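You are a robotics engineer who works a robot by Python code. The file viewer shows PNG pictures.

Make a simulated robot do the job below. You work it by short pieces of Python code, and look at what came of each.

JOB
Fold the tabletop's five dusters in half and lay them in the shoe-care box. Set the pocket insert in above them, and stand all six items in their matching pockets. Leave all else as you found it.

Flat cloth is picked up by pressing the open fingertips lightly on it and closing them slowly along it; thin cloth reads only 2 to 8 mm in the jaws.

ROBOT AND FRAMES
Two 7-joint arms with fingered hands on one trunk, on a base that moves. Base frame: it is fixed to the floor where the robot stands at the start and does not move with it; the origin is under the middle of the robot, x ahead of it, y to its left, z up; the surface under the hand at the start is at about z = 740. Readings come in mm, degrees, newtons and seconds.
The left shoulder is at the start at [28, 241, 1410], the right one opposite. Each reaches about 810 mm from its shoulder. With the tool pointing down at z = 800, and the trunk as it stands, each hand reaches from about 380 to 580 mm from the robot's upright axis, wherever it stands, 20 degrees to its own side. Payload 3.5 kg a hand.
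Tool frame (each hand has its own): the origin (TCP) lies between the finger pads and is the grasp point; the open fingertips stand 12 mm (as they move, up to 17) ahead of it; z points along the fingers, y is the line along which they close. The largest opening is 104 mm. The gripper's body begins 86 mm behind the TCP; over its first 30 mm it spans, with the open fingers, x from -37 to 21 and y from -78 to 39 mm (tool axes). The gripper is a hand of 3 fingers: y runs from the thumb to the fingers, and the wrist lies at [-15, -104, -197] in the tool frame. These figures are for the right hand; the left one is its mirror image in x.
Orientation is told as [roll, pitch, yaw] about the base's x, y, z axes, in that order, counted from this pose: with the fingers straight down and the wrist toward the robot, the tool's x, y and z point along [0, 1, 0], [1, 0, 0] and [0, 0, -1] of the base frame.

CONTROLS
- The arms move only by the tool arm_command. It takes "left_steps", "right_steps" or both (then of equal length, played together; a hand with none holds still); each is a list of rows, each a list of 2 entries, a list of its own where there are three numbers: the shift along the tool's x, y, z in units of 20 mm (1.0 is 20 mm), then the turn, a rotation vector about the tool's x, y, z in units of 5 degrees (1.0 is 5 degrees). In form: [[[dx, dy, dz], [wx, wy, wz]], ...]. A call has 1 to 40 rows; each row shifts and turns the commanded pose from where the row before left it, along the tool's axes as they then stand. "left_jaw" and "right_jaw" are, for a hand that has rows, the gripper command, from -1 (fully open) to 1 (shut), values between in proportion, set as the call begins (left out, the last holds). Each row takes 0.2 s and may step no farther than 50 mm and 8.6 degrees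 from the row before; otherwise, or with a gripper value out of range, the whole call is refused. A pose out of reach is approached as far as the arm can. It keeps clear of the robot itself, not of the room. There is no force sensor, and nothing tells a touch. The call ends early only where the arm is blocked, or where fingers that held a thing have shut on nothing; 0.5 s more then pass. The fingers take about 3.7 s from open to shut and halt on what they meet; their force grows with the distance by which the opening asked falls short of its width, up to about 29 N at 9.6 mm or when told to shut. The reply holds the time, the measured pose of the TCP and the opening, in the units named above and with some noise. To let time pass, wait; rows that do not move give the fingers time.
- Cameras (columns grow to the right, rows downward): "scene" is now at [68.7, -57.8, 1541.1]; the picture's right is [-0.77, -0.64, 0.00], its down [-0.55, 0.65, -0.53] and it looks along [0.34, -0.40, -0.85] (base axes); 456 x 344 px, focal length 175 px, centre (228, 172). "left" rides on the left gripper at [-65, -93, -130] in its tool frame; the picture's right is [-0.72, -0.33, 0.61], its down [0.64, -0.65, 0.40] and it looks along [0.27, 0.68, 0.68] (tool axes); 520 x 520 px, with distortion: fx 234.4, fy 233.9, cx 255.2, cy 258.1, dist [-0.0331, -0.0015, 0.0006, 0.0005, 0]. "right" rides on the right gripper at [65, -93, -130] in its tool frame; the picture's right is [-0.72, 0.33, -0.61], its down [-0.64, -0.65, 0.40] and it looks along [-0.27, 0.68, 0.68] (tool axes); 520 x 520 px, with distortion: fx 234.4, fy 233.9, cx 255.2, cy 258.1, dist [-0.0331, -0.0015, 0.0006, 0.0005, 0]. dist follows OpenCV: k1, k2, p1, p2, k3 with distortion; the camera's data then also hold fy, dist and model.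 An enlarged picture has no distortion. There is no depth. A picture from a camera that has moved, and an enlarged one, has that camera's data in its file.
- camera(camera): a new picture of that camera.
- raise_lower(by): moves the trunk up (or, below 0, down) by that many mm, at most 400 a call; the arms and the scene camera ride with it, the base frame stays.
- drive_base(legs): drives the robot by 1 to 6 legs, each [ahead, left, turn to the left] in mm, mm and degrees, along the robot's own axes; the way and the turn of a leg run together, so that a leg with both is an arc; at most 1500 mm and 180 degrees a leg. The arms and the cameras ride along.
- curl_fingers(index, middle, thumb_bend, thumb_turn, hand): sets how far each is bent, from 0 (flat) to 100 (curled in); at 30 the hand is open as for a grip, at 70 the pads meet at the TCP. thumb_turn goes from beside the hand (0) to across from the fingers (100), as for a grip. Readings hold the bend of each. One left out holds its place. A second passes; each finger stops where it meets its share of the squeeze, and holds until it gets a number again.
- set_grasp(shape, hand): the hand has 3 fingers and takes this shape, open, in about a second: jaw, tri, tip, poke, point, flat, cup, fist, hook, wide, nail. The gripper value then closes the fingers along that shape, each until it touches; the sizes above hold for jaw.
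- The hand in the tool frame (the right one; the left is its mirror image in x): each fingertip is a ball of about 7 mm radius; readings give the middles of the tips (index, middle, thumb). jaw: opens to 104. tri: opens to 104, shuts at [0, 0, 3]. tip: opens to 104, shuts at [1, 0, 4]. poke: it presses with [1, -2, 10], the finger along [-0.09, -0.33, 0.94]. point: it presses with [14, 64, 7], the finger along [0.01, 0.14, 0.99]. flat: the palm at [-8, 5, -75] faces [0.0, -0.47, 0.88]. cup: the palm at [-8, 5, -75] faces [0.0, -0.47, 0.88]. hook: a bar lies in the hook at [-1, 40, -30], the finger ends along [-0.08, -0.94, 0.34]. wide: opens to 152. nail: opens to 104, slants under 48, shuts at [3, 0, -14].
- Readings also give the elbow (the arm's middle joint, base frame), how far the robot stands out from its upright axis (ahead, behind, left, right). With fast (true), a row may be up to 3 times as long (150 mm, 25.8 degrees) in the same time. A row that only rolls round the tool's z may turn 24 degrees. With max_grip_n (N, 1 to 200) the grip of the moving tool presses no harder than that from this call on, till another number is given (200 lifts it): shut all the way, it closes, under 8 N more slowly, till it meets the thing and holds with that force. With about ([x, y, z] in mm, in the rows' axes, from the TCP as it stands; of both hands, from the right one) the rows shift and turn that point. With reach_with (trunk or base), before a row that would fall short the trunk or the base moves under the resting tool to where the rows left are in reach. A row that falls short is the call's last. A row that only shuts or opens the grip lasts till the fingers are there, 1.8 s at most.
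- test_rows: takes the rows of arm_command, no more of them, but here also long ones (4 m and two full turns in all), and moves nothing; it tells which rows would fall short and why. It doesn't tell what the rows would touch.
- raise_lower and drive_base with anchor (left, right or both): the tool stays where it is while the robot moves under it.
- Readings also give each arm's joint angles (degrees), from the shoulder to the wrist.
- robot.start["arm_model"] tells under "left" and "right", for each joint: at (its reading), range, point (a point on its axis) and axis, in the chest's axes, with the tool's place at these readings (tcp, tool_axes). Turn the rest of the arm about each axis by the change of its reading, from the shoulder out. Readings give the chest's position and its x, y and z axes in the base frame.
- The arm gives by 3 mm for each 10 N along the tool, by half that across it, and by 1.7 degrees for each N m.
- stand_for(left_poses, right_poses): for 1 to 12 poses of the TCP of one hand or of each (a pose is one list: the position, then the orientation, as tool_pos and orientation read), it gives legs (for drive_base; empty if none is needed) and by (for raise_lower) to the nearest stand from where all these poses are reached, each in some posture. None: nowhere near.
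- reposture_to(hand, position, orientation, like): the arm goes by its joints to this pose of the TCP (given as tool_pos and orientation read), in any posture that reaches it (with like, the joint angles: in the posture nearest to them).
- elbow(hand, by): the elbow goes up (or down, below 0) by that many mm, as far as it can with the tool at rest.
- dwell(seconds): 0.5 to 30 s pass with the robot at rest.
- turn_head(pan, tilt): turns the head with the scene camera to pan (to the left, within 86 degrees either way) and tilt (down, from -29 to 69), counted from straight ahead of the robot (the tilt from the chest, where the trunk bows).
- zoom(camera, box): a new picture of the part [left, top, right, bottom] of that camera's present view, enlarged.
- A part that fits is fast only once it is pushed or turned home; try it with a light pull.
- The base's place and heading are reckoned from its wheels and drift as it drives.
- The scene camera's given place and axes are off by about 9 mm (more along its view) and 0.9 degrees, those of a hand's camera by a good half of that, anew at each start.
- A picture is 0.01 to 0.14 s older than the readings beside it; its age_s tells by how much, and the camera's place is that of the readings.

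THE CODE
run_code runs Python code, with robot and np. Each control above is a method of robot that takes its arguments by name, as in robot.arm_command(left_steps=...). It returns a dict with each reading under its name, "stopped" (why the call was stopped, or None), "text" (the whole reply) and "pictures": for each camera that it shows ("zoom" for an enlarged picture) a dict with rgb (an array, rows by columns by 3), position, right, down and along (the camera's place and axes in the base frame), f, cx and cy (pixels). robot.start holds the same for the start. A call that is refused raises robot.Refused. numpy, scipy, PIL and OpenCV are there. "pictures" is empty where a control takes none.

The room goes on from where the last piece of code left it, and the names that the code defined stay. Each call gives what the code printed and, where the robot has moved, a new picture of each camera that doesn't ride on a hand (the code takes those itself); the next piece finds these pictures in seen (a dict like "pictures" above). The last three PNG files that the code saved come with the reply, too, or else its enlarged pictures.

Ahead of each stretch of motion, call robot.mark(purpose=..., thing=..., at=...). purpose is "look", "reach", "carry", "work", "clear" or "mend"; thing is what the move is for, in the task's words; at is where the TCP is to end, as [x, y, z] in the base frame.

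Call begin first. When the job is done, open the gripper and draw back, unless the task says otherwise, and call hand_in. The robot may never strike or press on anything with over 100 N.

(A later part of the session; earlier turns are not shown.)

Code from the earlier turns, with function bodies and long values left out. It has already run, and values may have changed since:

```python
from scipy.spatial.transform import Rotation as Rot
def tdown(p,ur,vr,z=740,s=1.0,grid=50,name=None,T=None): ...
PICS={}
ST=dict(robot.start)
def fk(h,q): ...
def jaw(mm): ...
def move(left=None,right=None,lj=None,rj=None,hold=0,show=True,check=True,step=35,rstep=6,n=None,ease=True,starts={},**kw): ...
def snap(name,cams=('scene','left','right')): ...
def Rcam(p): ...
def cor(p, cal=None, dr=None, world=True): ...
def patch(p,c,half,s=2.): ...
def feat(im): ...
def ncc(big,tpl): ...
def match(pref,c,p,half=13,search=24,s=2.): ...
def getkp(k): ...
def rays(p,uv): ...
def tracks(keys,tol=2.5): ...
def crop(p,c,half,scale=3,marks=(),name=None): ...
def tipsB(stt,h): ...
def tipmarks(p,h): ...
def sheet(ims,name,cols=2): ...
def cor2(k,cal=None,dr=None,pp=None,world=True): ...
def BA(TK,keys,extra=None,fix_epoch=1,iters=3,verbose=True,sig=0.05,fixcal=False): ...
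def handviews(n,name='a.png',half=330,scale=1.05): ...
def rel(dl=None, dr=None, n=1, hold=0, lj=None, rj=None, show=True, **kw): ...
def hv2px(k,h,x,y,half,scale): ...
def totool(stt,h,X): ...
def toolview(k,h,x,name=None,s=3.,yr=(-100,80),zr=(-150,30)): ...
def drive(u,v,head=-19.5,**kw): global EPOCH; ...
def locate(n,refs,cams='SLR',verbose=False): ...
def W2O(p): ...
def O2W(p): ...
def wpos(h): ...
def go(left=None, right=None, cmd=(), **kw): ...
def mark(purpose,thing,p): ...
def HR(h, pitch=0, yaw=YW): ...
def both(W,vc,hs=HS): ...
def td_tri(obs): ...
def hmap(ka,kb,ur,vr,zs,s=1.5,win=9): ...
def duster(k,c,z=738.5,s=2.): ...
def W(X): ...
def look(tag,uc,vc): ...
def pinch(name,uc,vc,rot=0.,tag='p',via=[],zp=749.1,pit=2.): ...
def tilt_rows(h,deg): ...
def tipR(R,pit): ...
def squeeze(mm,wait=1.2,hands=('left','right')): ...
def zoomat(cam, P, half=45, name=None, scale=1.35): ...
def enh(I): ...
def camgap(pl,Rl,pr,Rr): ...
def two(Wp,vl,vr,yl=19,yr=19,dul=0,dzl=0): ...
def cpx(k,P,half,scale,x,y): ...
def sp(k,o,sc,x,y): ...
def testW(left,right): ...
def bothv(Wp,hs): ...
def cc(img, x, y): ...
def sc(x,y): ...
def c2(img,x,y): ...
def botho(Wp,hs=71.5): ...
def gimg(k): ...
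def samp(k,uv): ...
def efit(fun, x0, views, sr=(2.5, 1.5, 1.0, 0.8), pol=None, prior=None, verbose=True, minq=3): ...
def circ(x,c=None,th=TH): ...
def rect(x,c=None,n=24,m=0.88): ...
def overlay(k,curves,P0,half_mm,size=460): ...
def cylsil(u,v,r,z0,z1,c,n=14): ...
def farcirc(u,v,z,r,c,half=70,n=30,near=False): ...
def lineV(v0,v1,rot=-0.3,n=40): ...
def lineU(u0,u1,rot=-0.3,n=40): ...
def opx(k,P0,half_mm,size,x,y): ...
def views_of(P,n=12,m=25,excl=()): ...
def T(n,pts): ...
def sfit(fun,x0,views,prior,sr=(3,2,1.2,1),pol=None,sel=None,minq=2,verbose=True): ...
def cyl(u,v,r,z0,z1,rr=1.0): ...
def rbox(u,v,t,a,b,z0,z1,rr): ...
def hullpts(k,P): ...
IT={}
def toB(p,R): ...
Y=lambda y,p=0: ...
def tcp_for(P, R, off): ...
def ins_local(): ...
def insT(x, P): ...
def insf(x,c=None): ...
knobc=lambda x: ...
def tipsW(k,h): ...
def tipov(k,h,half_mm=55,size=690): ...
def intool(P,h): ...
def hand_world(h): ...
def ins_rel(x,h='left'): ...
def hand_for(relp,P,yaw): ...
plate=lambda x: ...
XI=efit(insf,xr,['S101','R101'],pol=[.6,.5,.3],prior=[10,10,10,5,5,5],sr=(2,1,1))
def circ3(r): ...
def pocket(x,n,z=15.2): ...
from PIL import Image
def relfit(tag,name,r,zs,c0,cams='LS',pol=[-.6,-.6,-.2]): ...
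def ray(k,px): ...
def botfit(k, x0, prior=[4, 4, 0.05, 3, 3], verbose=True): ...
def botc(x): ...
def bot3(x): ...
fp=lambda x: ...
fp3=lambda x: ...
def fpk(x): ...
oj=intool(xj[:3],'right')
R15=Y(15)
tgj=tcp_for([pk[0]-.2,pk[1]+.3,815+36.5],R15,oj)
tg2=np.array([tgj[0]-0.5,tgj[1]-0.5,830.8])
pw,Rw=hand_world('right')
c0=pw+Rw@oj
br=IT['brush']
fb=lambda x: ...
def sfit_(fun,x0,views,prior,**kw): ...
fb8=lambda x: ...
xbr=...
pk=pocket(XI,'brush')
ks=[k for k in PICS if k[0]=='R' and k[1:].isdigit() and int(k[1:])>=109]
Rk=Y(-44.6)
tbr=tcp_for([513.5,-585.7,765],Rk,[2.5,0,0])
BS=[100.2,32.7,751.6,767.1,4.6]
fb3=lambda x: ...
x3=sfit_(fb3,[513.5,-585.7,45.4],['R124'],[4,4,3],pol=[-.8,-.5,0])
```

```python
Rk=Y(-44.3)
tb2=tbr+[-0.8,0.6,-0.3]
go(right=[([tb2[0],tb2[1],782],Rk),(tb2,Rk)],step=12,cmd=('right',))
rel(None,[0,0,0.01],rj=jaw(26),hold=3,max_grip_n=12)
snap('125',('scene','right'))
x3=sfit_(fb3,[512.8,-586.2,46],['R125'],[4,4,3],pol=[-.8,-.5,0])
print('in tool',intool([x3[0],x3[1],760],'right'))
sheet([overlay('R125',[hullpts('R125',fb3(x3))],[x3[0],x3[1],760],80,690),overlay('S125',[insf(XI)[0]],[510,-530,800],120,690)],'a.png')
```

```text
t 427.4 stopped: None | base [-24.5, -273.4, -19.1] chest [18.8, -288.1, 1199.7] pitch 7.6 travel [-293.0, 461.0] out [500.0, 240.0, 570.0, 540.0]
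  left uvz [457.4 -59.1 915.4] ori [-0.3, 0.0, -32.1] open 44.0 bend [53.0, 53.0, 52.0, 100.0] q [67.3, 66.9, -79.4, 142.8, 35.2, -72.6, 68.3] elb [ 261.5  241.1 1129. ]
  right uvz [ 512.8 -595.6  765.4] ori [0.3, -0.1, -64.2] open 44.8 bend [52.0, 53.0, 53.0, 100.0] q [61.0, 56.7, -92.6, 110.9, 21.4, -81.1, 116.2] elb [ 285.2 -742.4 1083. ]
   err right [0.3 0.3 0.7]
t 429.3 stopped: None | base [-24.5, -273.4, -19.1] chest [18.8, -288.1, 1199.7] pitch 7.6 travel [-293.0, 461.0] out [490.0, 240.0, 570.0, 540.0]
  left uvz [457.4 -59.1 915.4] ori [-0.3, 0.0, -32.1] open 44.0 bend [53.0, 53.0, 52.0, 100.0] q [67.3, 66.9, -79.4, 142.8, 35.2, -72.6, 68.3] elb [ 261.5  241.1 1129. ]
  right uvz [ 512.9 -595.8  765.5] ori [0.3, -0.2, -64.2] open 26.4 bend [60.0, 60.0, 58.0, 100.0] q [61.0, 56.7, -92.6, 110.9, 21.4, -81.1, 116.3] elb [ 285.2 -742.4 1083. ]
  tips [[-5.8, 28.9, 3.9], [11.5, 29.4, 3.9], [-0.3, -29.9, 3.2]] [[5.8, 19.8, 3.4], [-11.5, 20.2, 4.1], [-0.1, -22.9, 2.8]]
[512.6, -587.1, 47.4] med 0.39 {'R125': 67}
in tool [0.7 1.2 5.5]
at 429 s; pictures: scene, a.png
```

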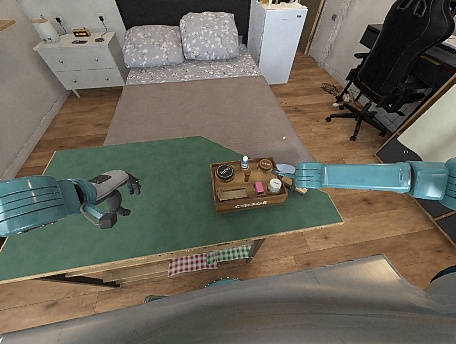

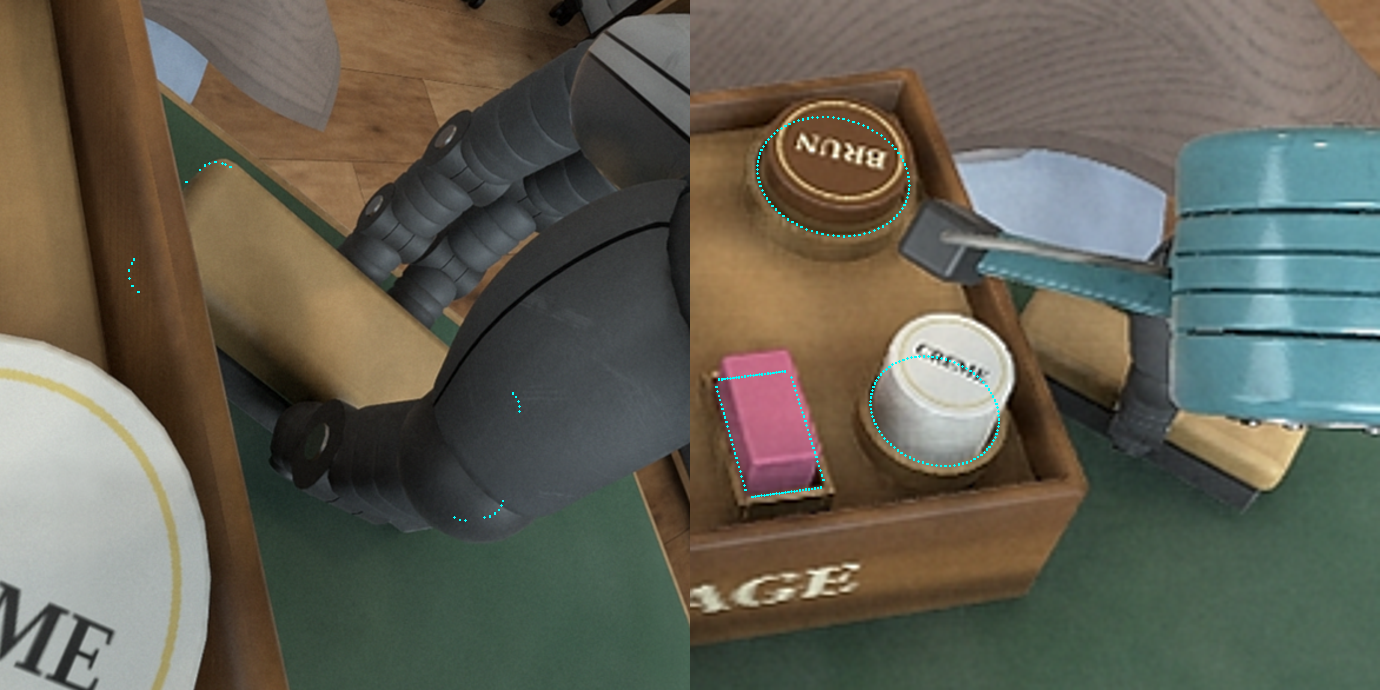

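```python
pk=pocket(XI,'brush')
mark('carry','shoe brush',[pk[0],pk[1],825.5])
go(right=[([tb2[0],tb2[1],768],Rk),([tb2[0]-2,tb2[1]-2,800],Rk),([tb2[0]-5,tb2[1]-2,848],Rk)],step=20,cmd=('right',),rj=jaw(22.5),max_grip_n=12)
snap('126',('scene','right'))
print(ST['right_opening'],ST['right_fingertips'])
def fbr(x,part='w'):
    Rm=Rot.from_euler('z',x[3],degrees=True).as_matrix()@Rot.from_euler('yx',x[4:6],degrees=True).as_matrix()
    P=rbox(0,0,0,100.2,32.7,14.6,30.1,4.6) if part=='w' else rbox(0,0,0,BR_[0],BR_[1],0,14.6,1.)
    return P@Rm.T+np.array(x[:3])
BR_=[93.7,30]
pw,Rw=hand_world('right');b0=pw+Rw@np.array([1.5,0.5,28.5])
xq=sfit_(fbr,[b0[0],b0[1],b0[2],45.7,0,0],['R126','S126'],[4,4,1,3,2,2],pol=[-.8,-.5,0])
print('in tool',intool(xq[:3],'right'))
sheet([overlay(k,[hullpts(k,fbr(xq)),hullpts(k,fbr(xq,'b'))],b0+[0,0,15],75,690) for k in('R126','S126')],'a.png')
```

```text
t 431.1 stopped: None | base [-24.5, -273.4, -19.1] chest [18.9, -288.1, 1199.5] pitch 7.6 travel [-293.0, 461.0] out [490.0, 240.0, 570.0, 560.0]
  left uvz [457.5 -59.1 915.4] ori [-0.3, 0.0, -32.1] open 44.0 bend [53.0, 53.0, 52.0, 100.0] q [67.3, 66.9, -79.3, 142.8, 35.3, -72.6, 68.3] elb [ 261.5  241.1 1129. ]
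  right uvz [ 507.9 -598.2  848.2] ori [0.4, -0.1, -64.2] open 28.0 bend [61.0, 60.0, 58.0, 100.0] q [69.0, 63.3, -89.0, 123.2, 30.0, -89.4, 111.9] elb [ 275.4 -762.8 1120. ]
   err right [ 0.4 -0.4  0.2]
28.0 [[5.8, 19.8, 3.4], [-10.9, 19.9, 4.1], [-0.1, -22.9, 2.8]]
[508.4, -588.2, 819.7, 45.7, 0.0, 0.3] med 0.39 {'R126': 67, 'S126': 97}
in tool [ 2.   0.8 28.5]
at 431 s; pictures: scene, a.png
```

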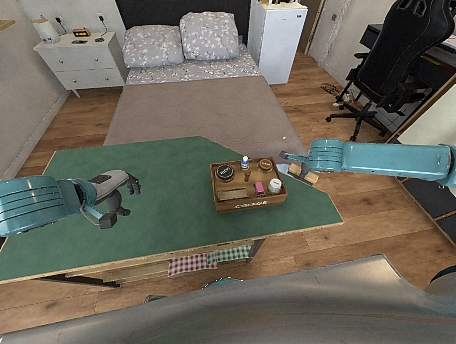

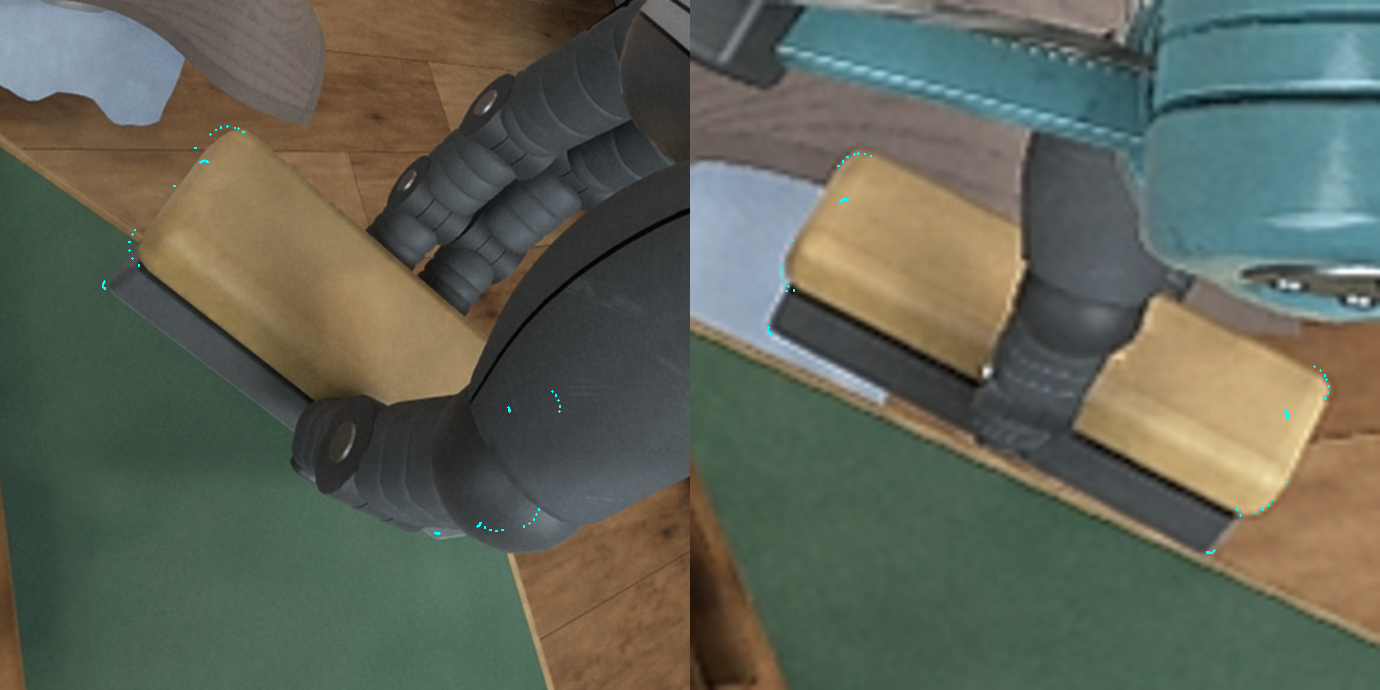

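```python
obr=np.array([0.7,0.6,28.5]);RZ=Y(-1.2)
tgr=tcp_for([pk[0]-.2,pk[1]+.3,814.5],RZ,obr);print(tgr)
go(right=[([497,-560,874],Y(-38)),([484,-470,880],Y(-18)),([485,-372,872],Y(-3)),(tgr,RZ)],cmd=('right',),step=28)
snap('127')
print(ST['right_opening'],ST['right_fingertips'])
pw,Rw=hand_world('right');b0=pw+Rw@obr;print(b0)
xi=efit(insf,XI,['R127'],pol=[.6,.5,.3],prior=[5,5,3,1,.3,.3]);print(pocket(xi,'brush'))
xq=np.array([b0[0],b0[1],b0[2],88.9,0,0])
sheet([overlay(k,[hullpts(k,fbr(xq)),hullpts(k,fbr(xq,'b')),insf(xi if k[0]=='R' else XI)[0]],b0+[0,0,8],72,690) for k in('R127','S127','L127')],'a.png')
```

```text
[ 486.2 -338.2  843. ]
t 434.1 stopped: None | base [-24.5, -273.4, -19.1] chest [19.1, -288.3, 1198.7] pitch 7.7 travel [-293.0, 461.0] out [480.0, 240.0, 570.0, 430.0]
  left uvz [457.5 -59.2 915.5] ori [-0.3, 0.0, -32.1] open 44.0 bend [53.0, 53.0, 52.0, 100.0] q [67.5, 66.9, -79.3, 142.9, 35.4, -72.7, 68.3] elb [ 261.5  241.1 1128. ]
  right uvz [ 488.7 -347.2  843.6] ori [0.1, 0.0, -20.7] open 28.0 bend [61.0, 60.0, 58.0, 100.0] q [70.9, 31.4, -95.3, 122.9, 23.4, -90.1, 95.8] elb [ 375.6 -638.2 1071. ]
   err right [-0.9 -0.2  0.6]
28.0 [[5.8, 19.8, 3.4], [-10.9, 19.9, 4.1], [-0.1, -22.9, 2.8]]
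[ 485.9 -337.7  815.1]
[540.6, -398.4, 793.1, -0.4, 0.2, -0.1] med 0.11 {'R127': 208}
[ 486.5 -338.   808.5]
at 434 s; pictures: scene, a.png
```

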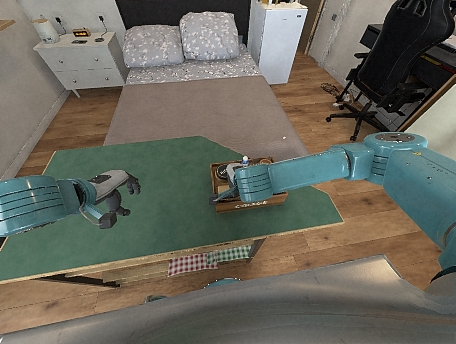

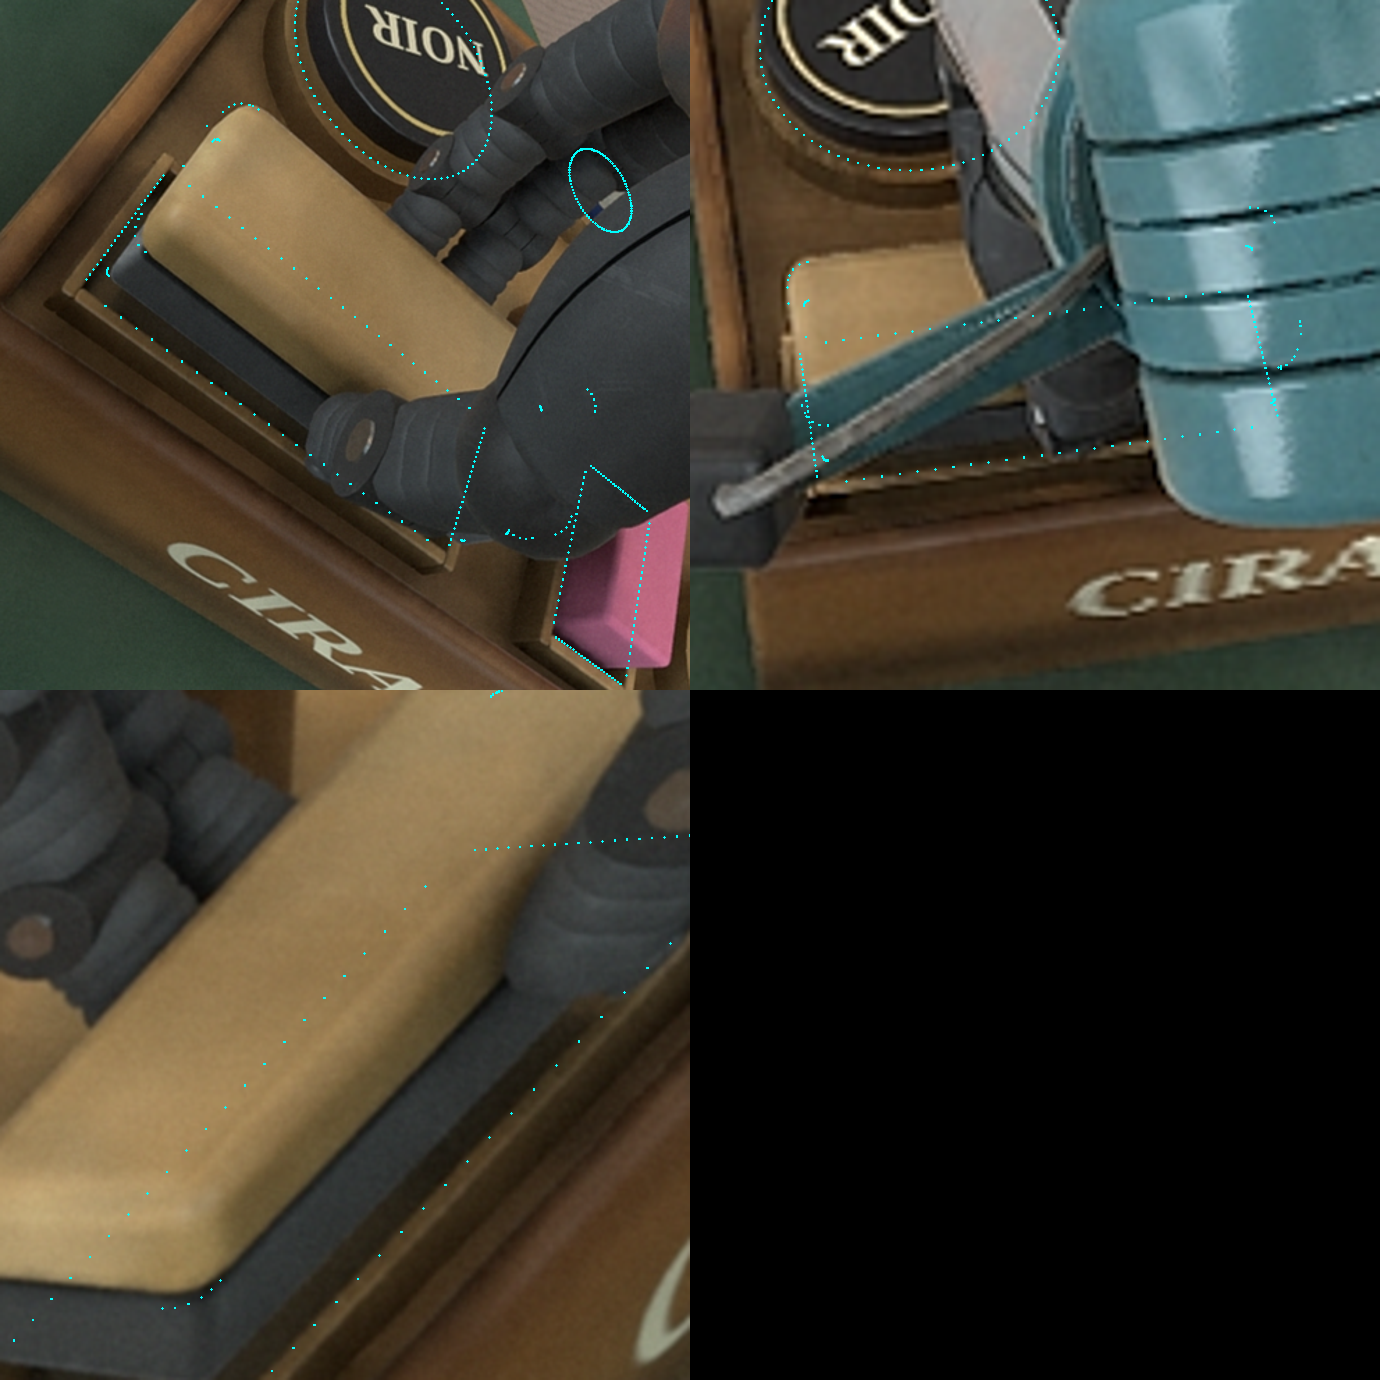

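```python
ims=[]
for k in('R127','L127'):
    for z in(815.4,808.0):
        I=tdown(cor2(k),(460,510),(-395,-280),z=z,s=7,grid=5)
        I=Image.fromarray(np.clip(np.asarray(I).astype(float)*1.9,0,255).astype(np.uint8));ims.append(I)
sheet(ims,'a.png')
```

```text
at 434 s; pictures: a.png
```

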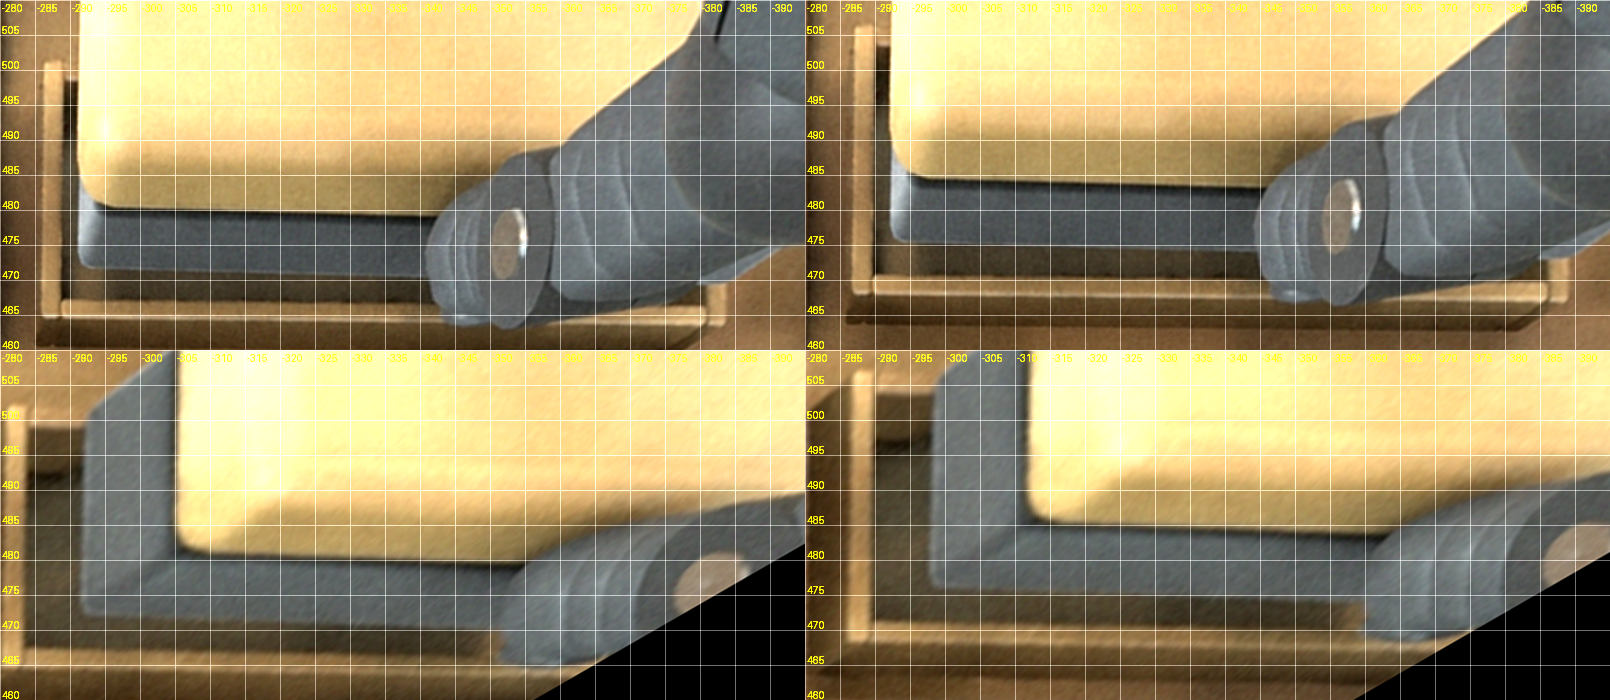

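```python
RZ2=Y(-0.1)
tg2=np.array([tgr[0]+1.6,tgr[1]+0.1,825.0])
go(right=[([tg2[0],tg2[1],839.5],RZ2),(tg2,RZ2)],cmd=('right',),step=5)
snap('128')
print(ST['right_opening'],ST['right_fingertips'])
sheet([overlay(k,[],pk+[0,10,5],72,690) for k in('R128','L128')],'a.png')
```

```text
t 435.5 stopped: None | base [-24.5, -273.4, -19.1] chest [19.1, -288.2, 1198.7] pitch 7.7 travel [-293.0, 461.0] out [480.0, 240.0, 570.0, 430.0]
  left uvz [457.4 -59.1 915.4] ori [-0.3, 0.0, -32.1] open 44.0 bend [53.0, 53.0, 52.0, 100.0] q [67.5, 66.9, -79.3, 142.9, 35.4, -72.7, 68.3] elb [ 261.5  241.1 1128. ]
  right uvz [ 490.3 -347.2  826. ] ori [0.2, 0.0, -19.8] open 28.0 bend [60.0, 60.0, 59.0, 100.0] q [69.2, 31.4, -96.5, 120.7, 21.1, -87.2, 95.1] elb [ 371.5 -638.6 1063. ]
   err right [-0.9 -0.3  1. ]
28.0 [[5.8, 19.8, 3.4], [-10.9, 19.9, 4.1], [-0.1, -22.9, 2.8]]
at 435 s; pictures: scene, a.png
```

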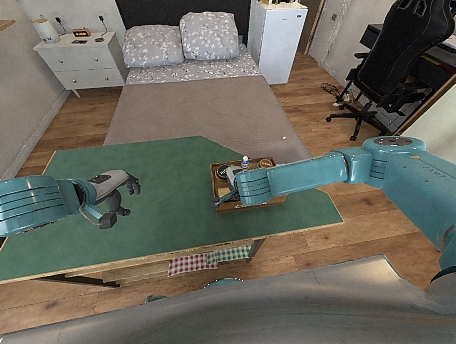

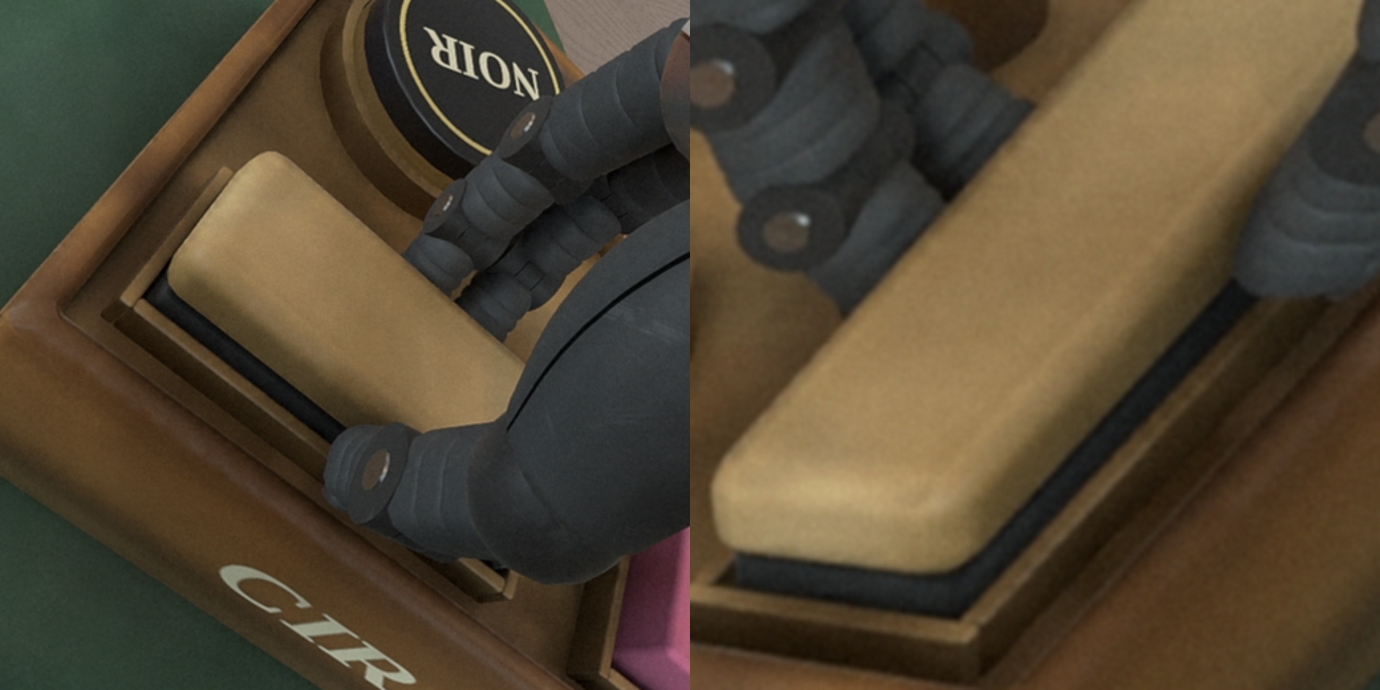

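```python
mark('clear','shoe brush',[450,-620,945])
rel(None,[0,0,0.01],rj=jaw(38),hold=1,show=False)
print(ST['right_opening'],ST['right_fingertips'])
go(right=[([tg2[0]-1,tg2[1],868],RZ2)],step=15,show=False)
Lw=[([450,-48,920],Y(-12)),([452,-40,930],Y(-12)),([455,-30,945],Y(-12))]
go(right=[([478,-380,915],Y(2)),([462,-520,940],Y(10)),([450,-620,945],Y(16))],left=Lw,cmd=('right',),rj=-1,lj=-1)
snap('129')
sheet([overlay('S129',[],[540,-400,800],150,900)],'a.png',1)
```

```text
37.6 [[5.9, 25.5, 4.2], [-10.4, 25.7, 4.4], [-0.2, -27.6, 2.6]]
t 440.9 stopped: None | base [-24.5, -273.4, -19.1] chest [19.0, -288.2, 1199.2] pitch 7.6 travel [-293.0, 461.0] out [470.0, 240.0, 580.0, 610.0]
  left uvz [460.2 -38.5 944.6] ori [0.2, 0.0, -32.1] open 99.2 bend [30.0, 30.0, 33.0, 97.0] q [71.0, 71.8, -75.8, 144.0, 43.4, -71.8, 63.9] elb [ 245.5  253.5 1149. ]
  right uvz [ 451.9 -628.6  945.1] ori [-0.3, -0.1, -3.8] open 99.2 bend [30.0, 30.0, 33.0, 98.0] q [77.5, 98.5, -84.2, 133.9, 64.1, -44.0, 29.8] elb [ 118.8 -808.7 1205. ]
   err left [-0.4  0.1 -0.4]
   err right [ 0.5 -0.1  0.1]
at 441 s; pictures: scene, a.png
```

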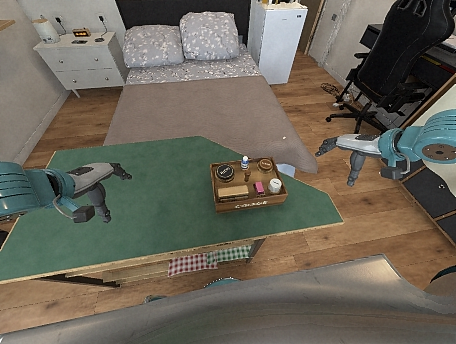

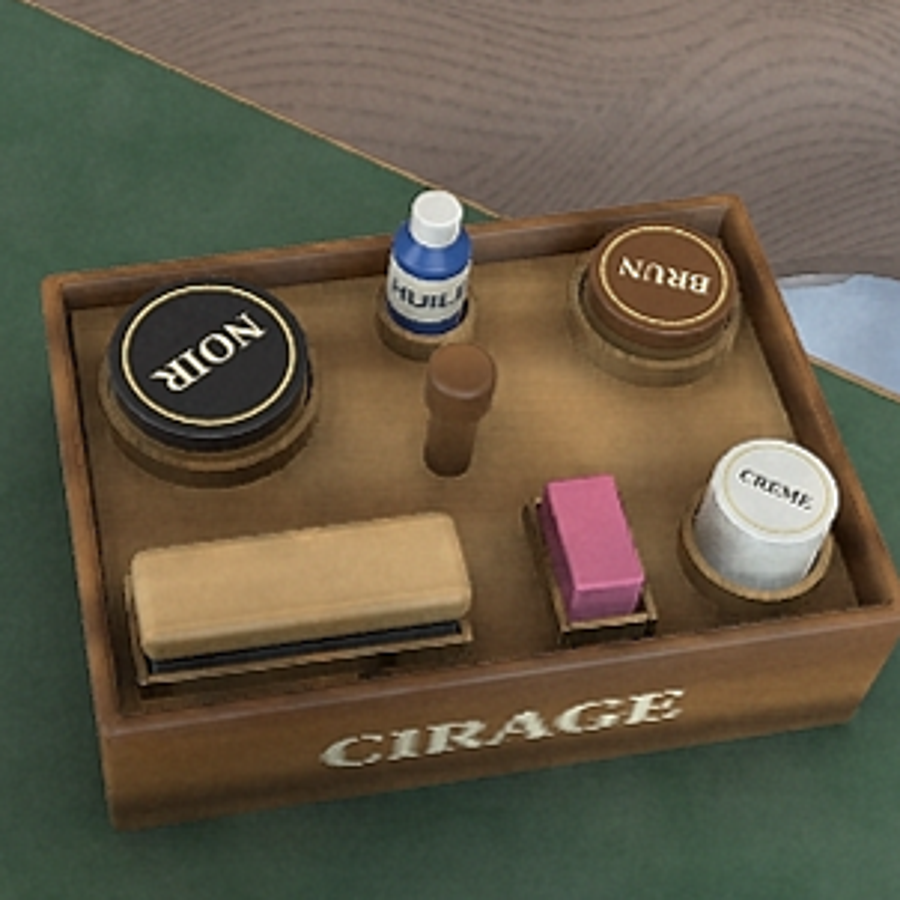

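```python
V=['S129','R129','L129']
xi=efit(insf,XI,V,pol=[.6,.5,.3],prior=[5,5,3,1,1,1])
for n,r,h,pol in(('black',28.4,23.4,[-.6,-.6,-.2]),('brown',21.4,22.7,[-.6,-.6,-.2]),('white',15.9,36.5,[0,.3,1])):
    p=pocket(xi,n)
    x=efit(circ3(r),[p[0],p[1],797+h,0,0],V,pol=pol,prior=[4,4,4,4,4],verbose=False)
    print(n,'off',np.round(x[:2]-p[:2],1),'base z %.1f'%(x[2]-h),'tilt',np.round(x[3:],1))
sheet([overlay('R129',[],[540,-400,800],170,690),overlay('L129',[],[540,-400,800],170,690)],'a.png')
Image.fromarray(np.asarray(PICS['S129']['rgb']).astype(np.uint8)).crop((0,420,1400,1150)).save('b.png')
```

```text
[540.3, -398.8, 793.1, -0.8, 0.1, -0.0] med 0.24 {'S129': 245, 'R129': 333, 'L129': 232}
black off [0.1 0.5] base z 797.8 tilt [-0.5 -0.3]
brown off [ 0.2 -0.5] base z 798.8 tilt [-0.7 -0.4]
white off [ 1.6 -0.3] base z 796.2 tilt [-2.1  0.5]
at 441 s; pictures: a.png, b.png
```

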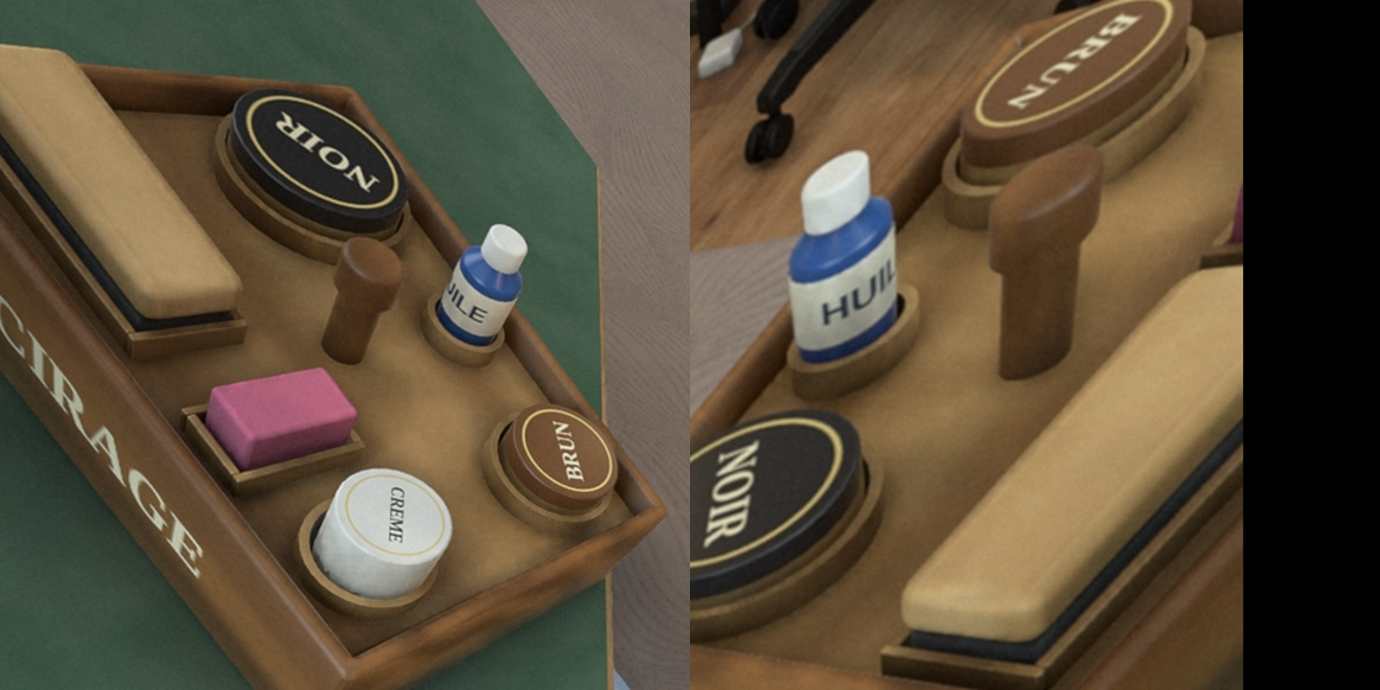

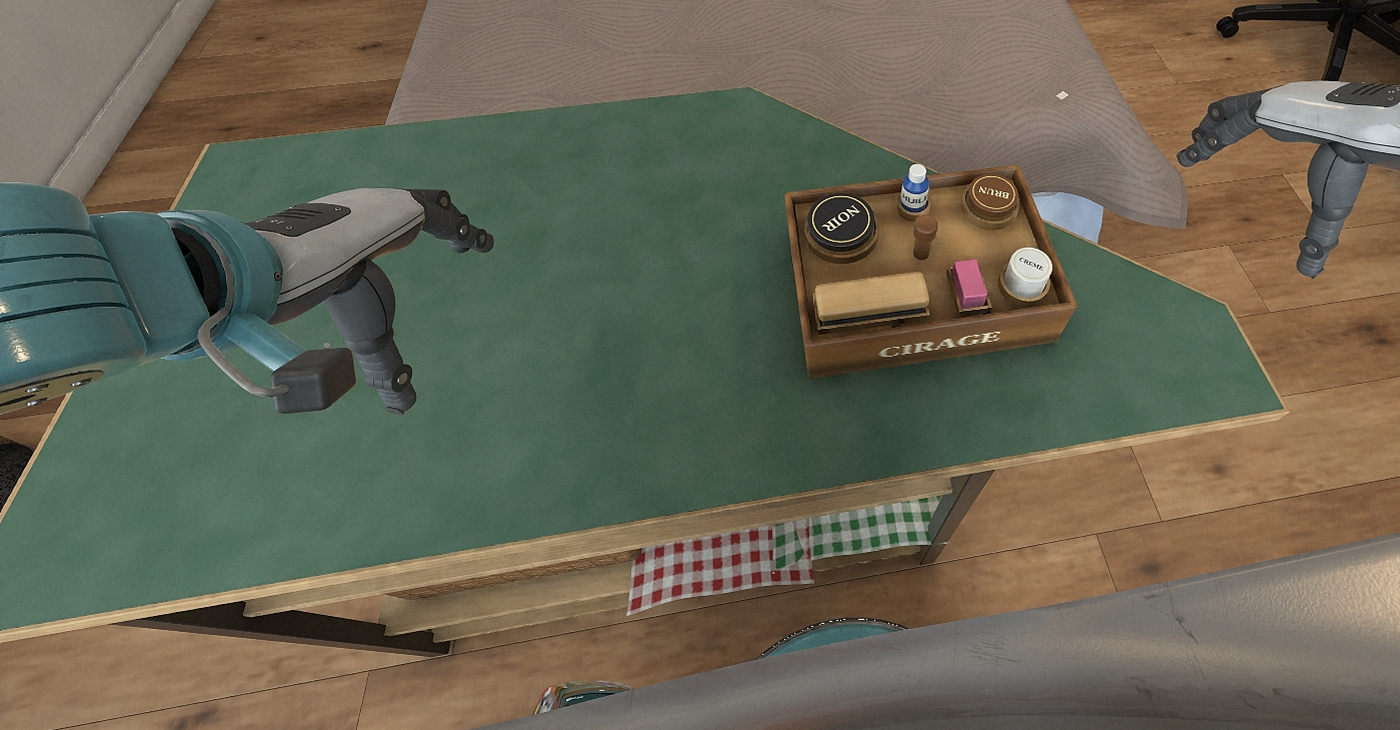

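Request:
hand_in()

```text
Handed in.
```

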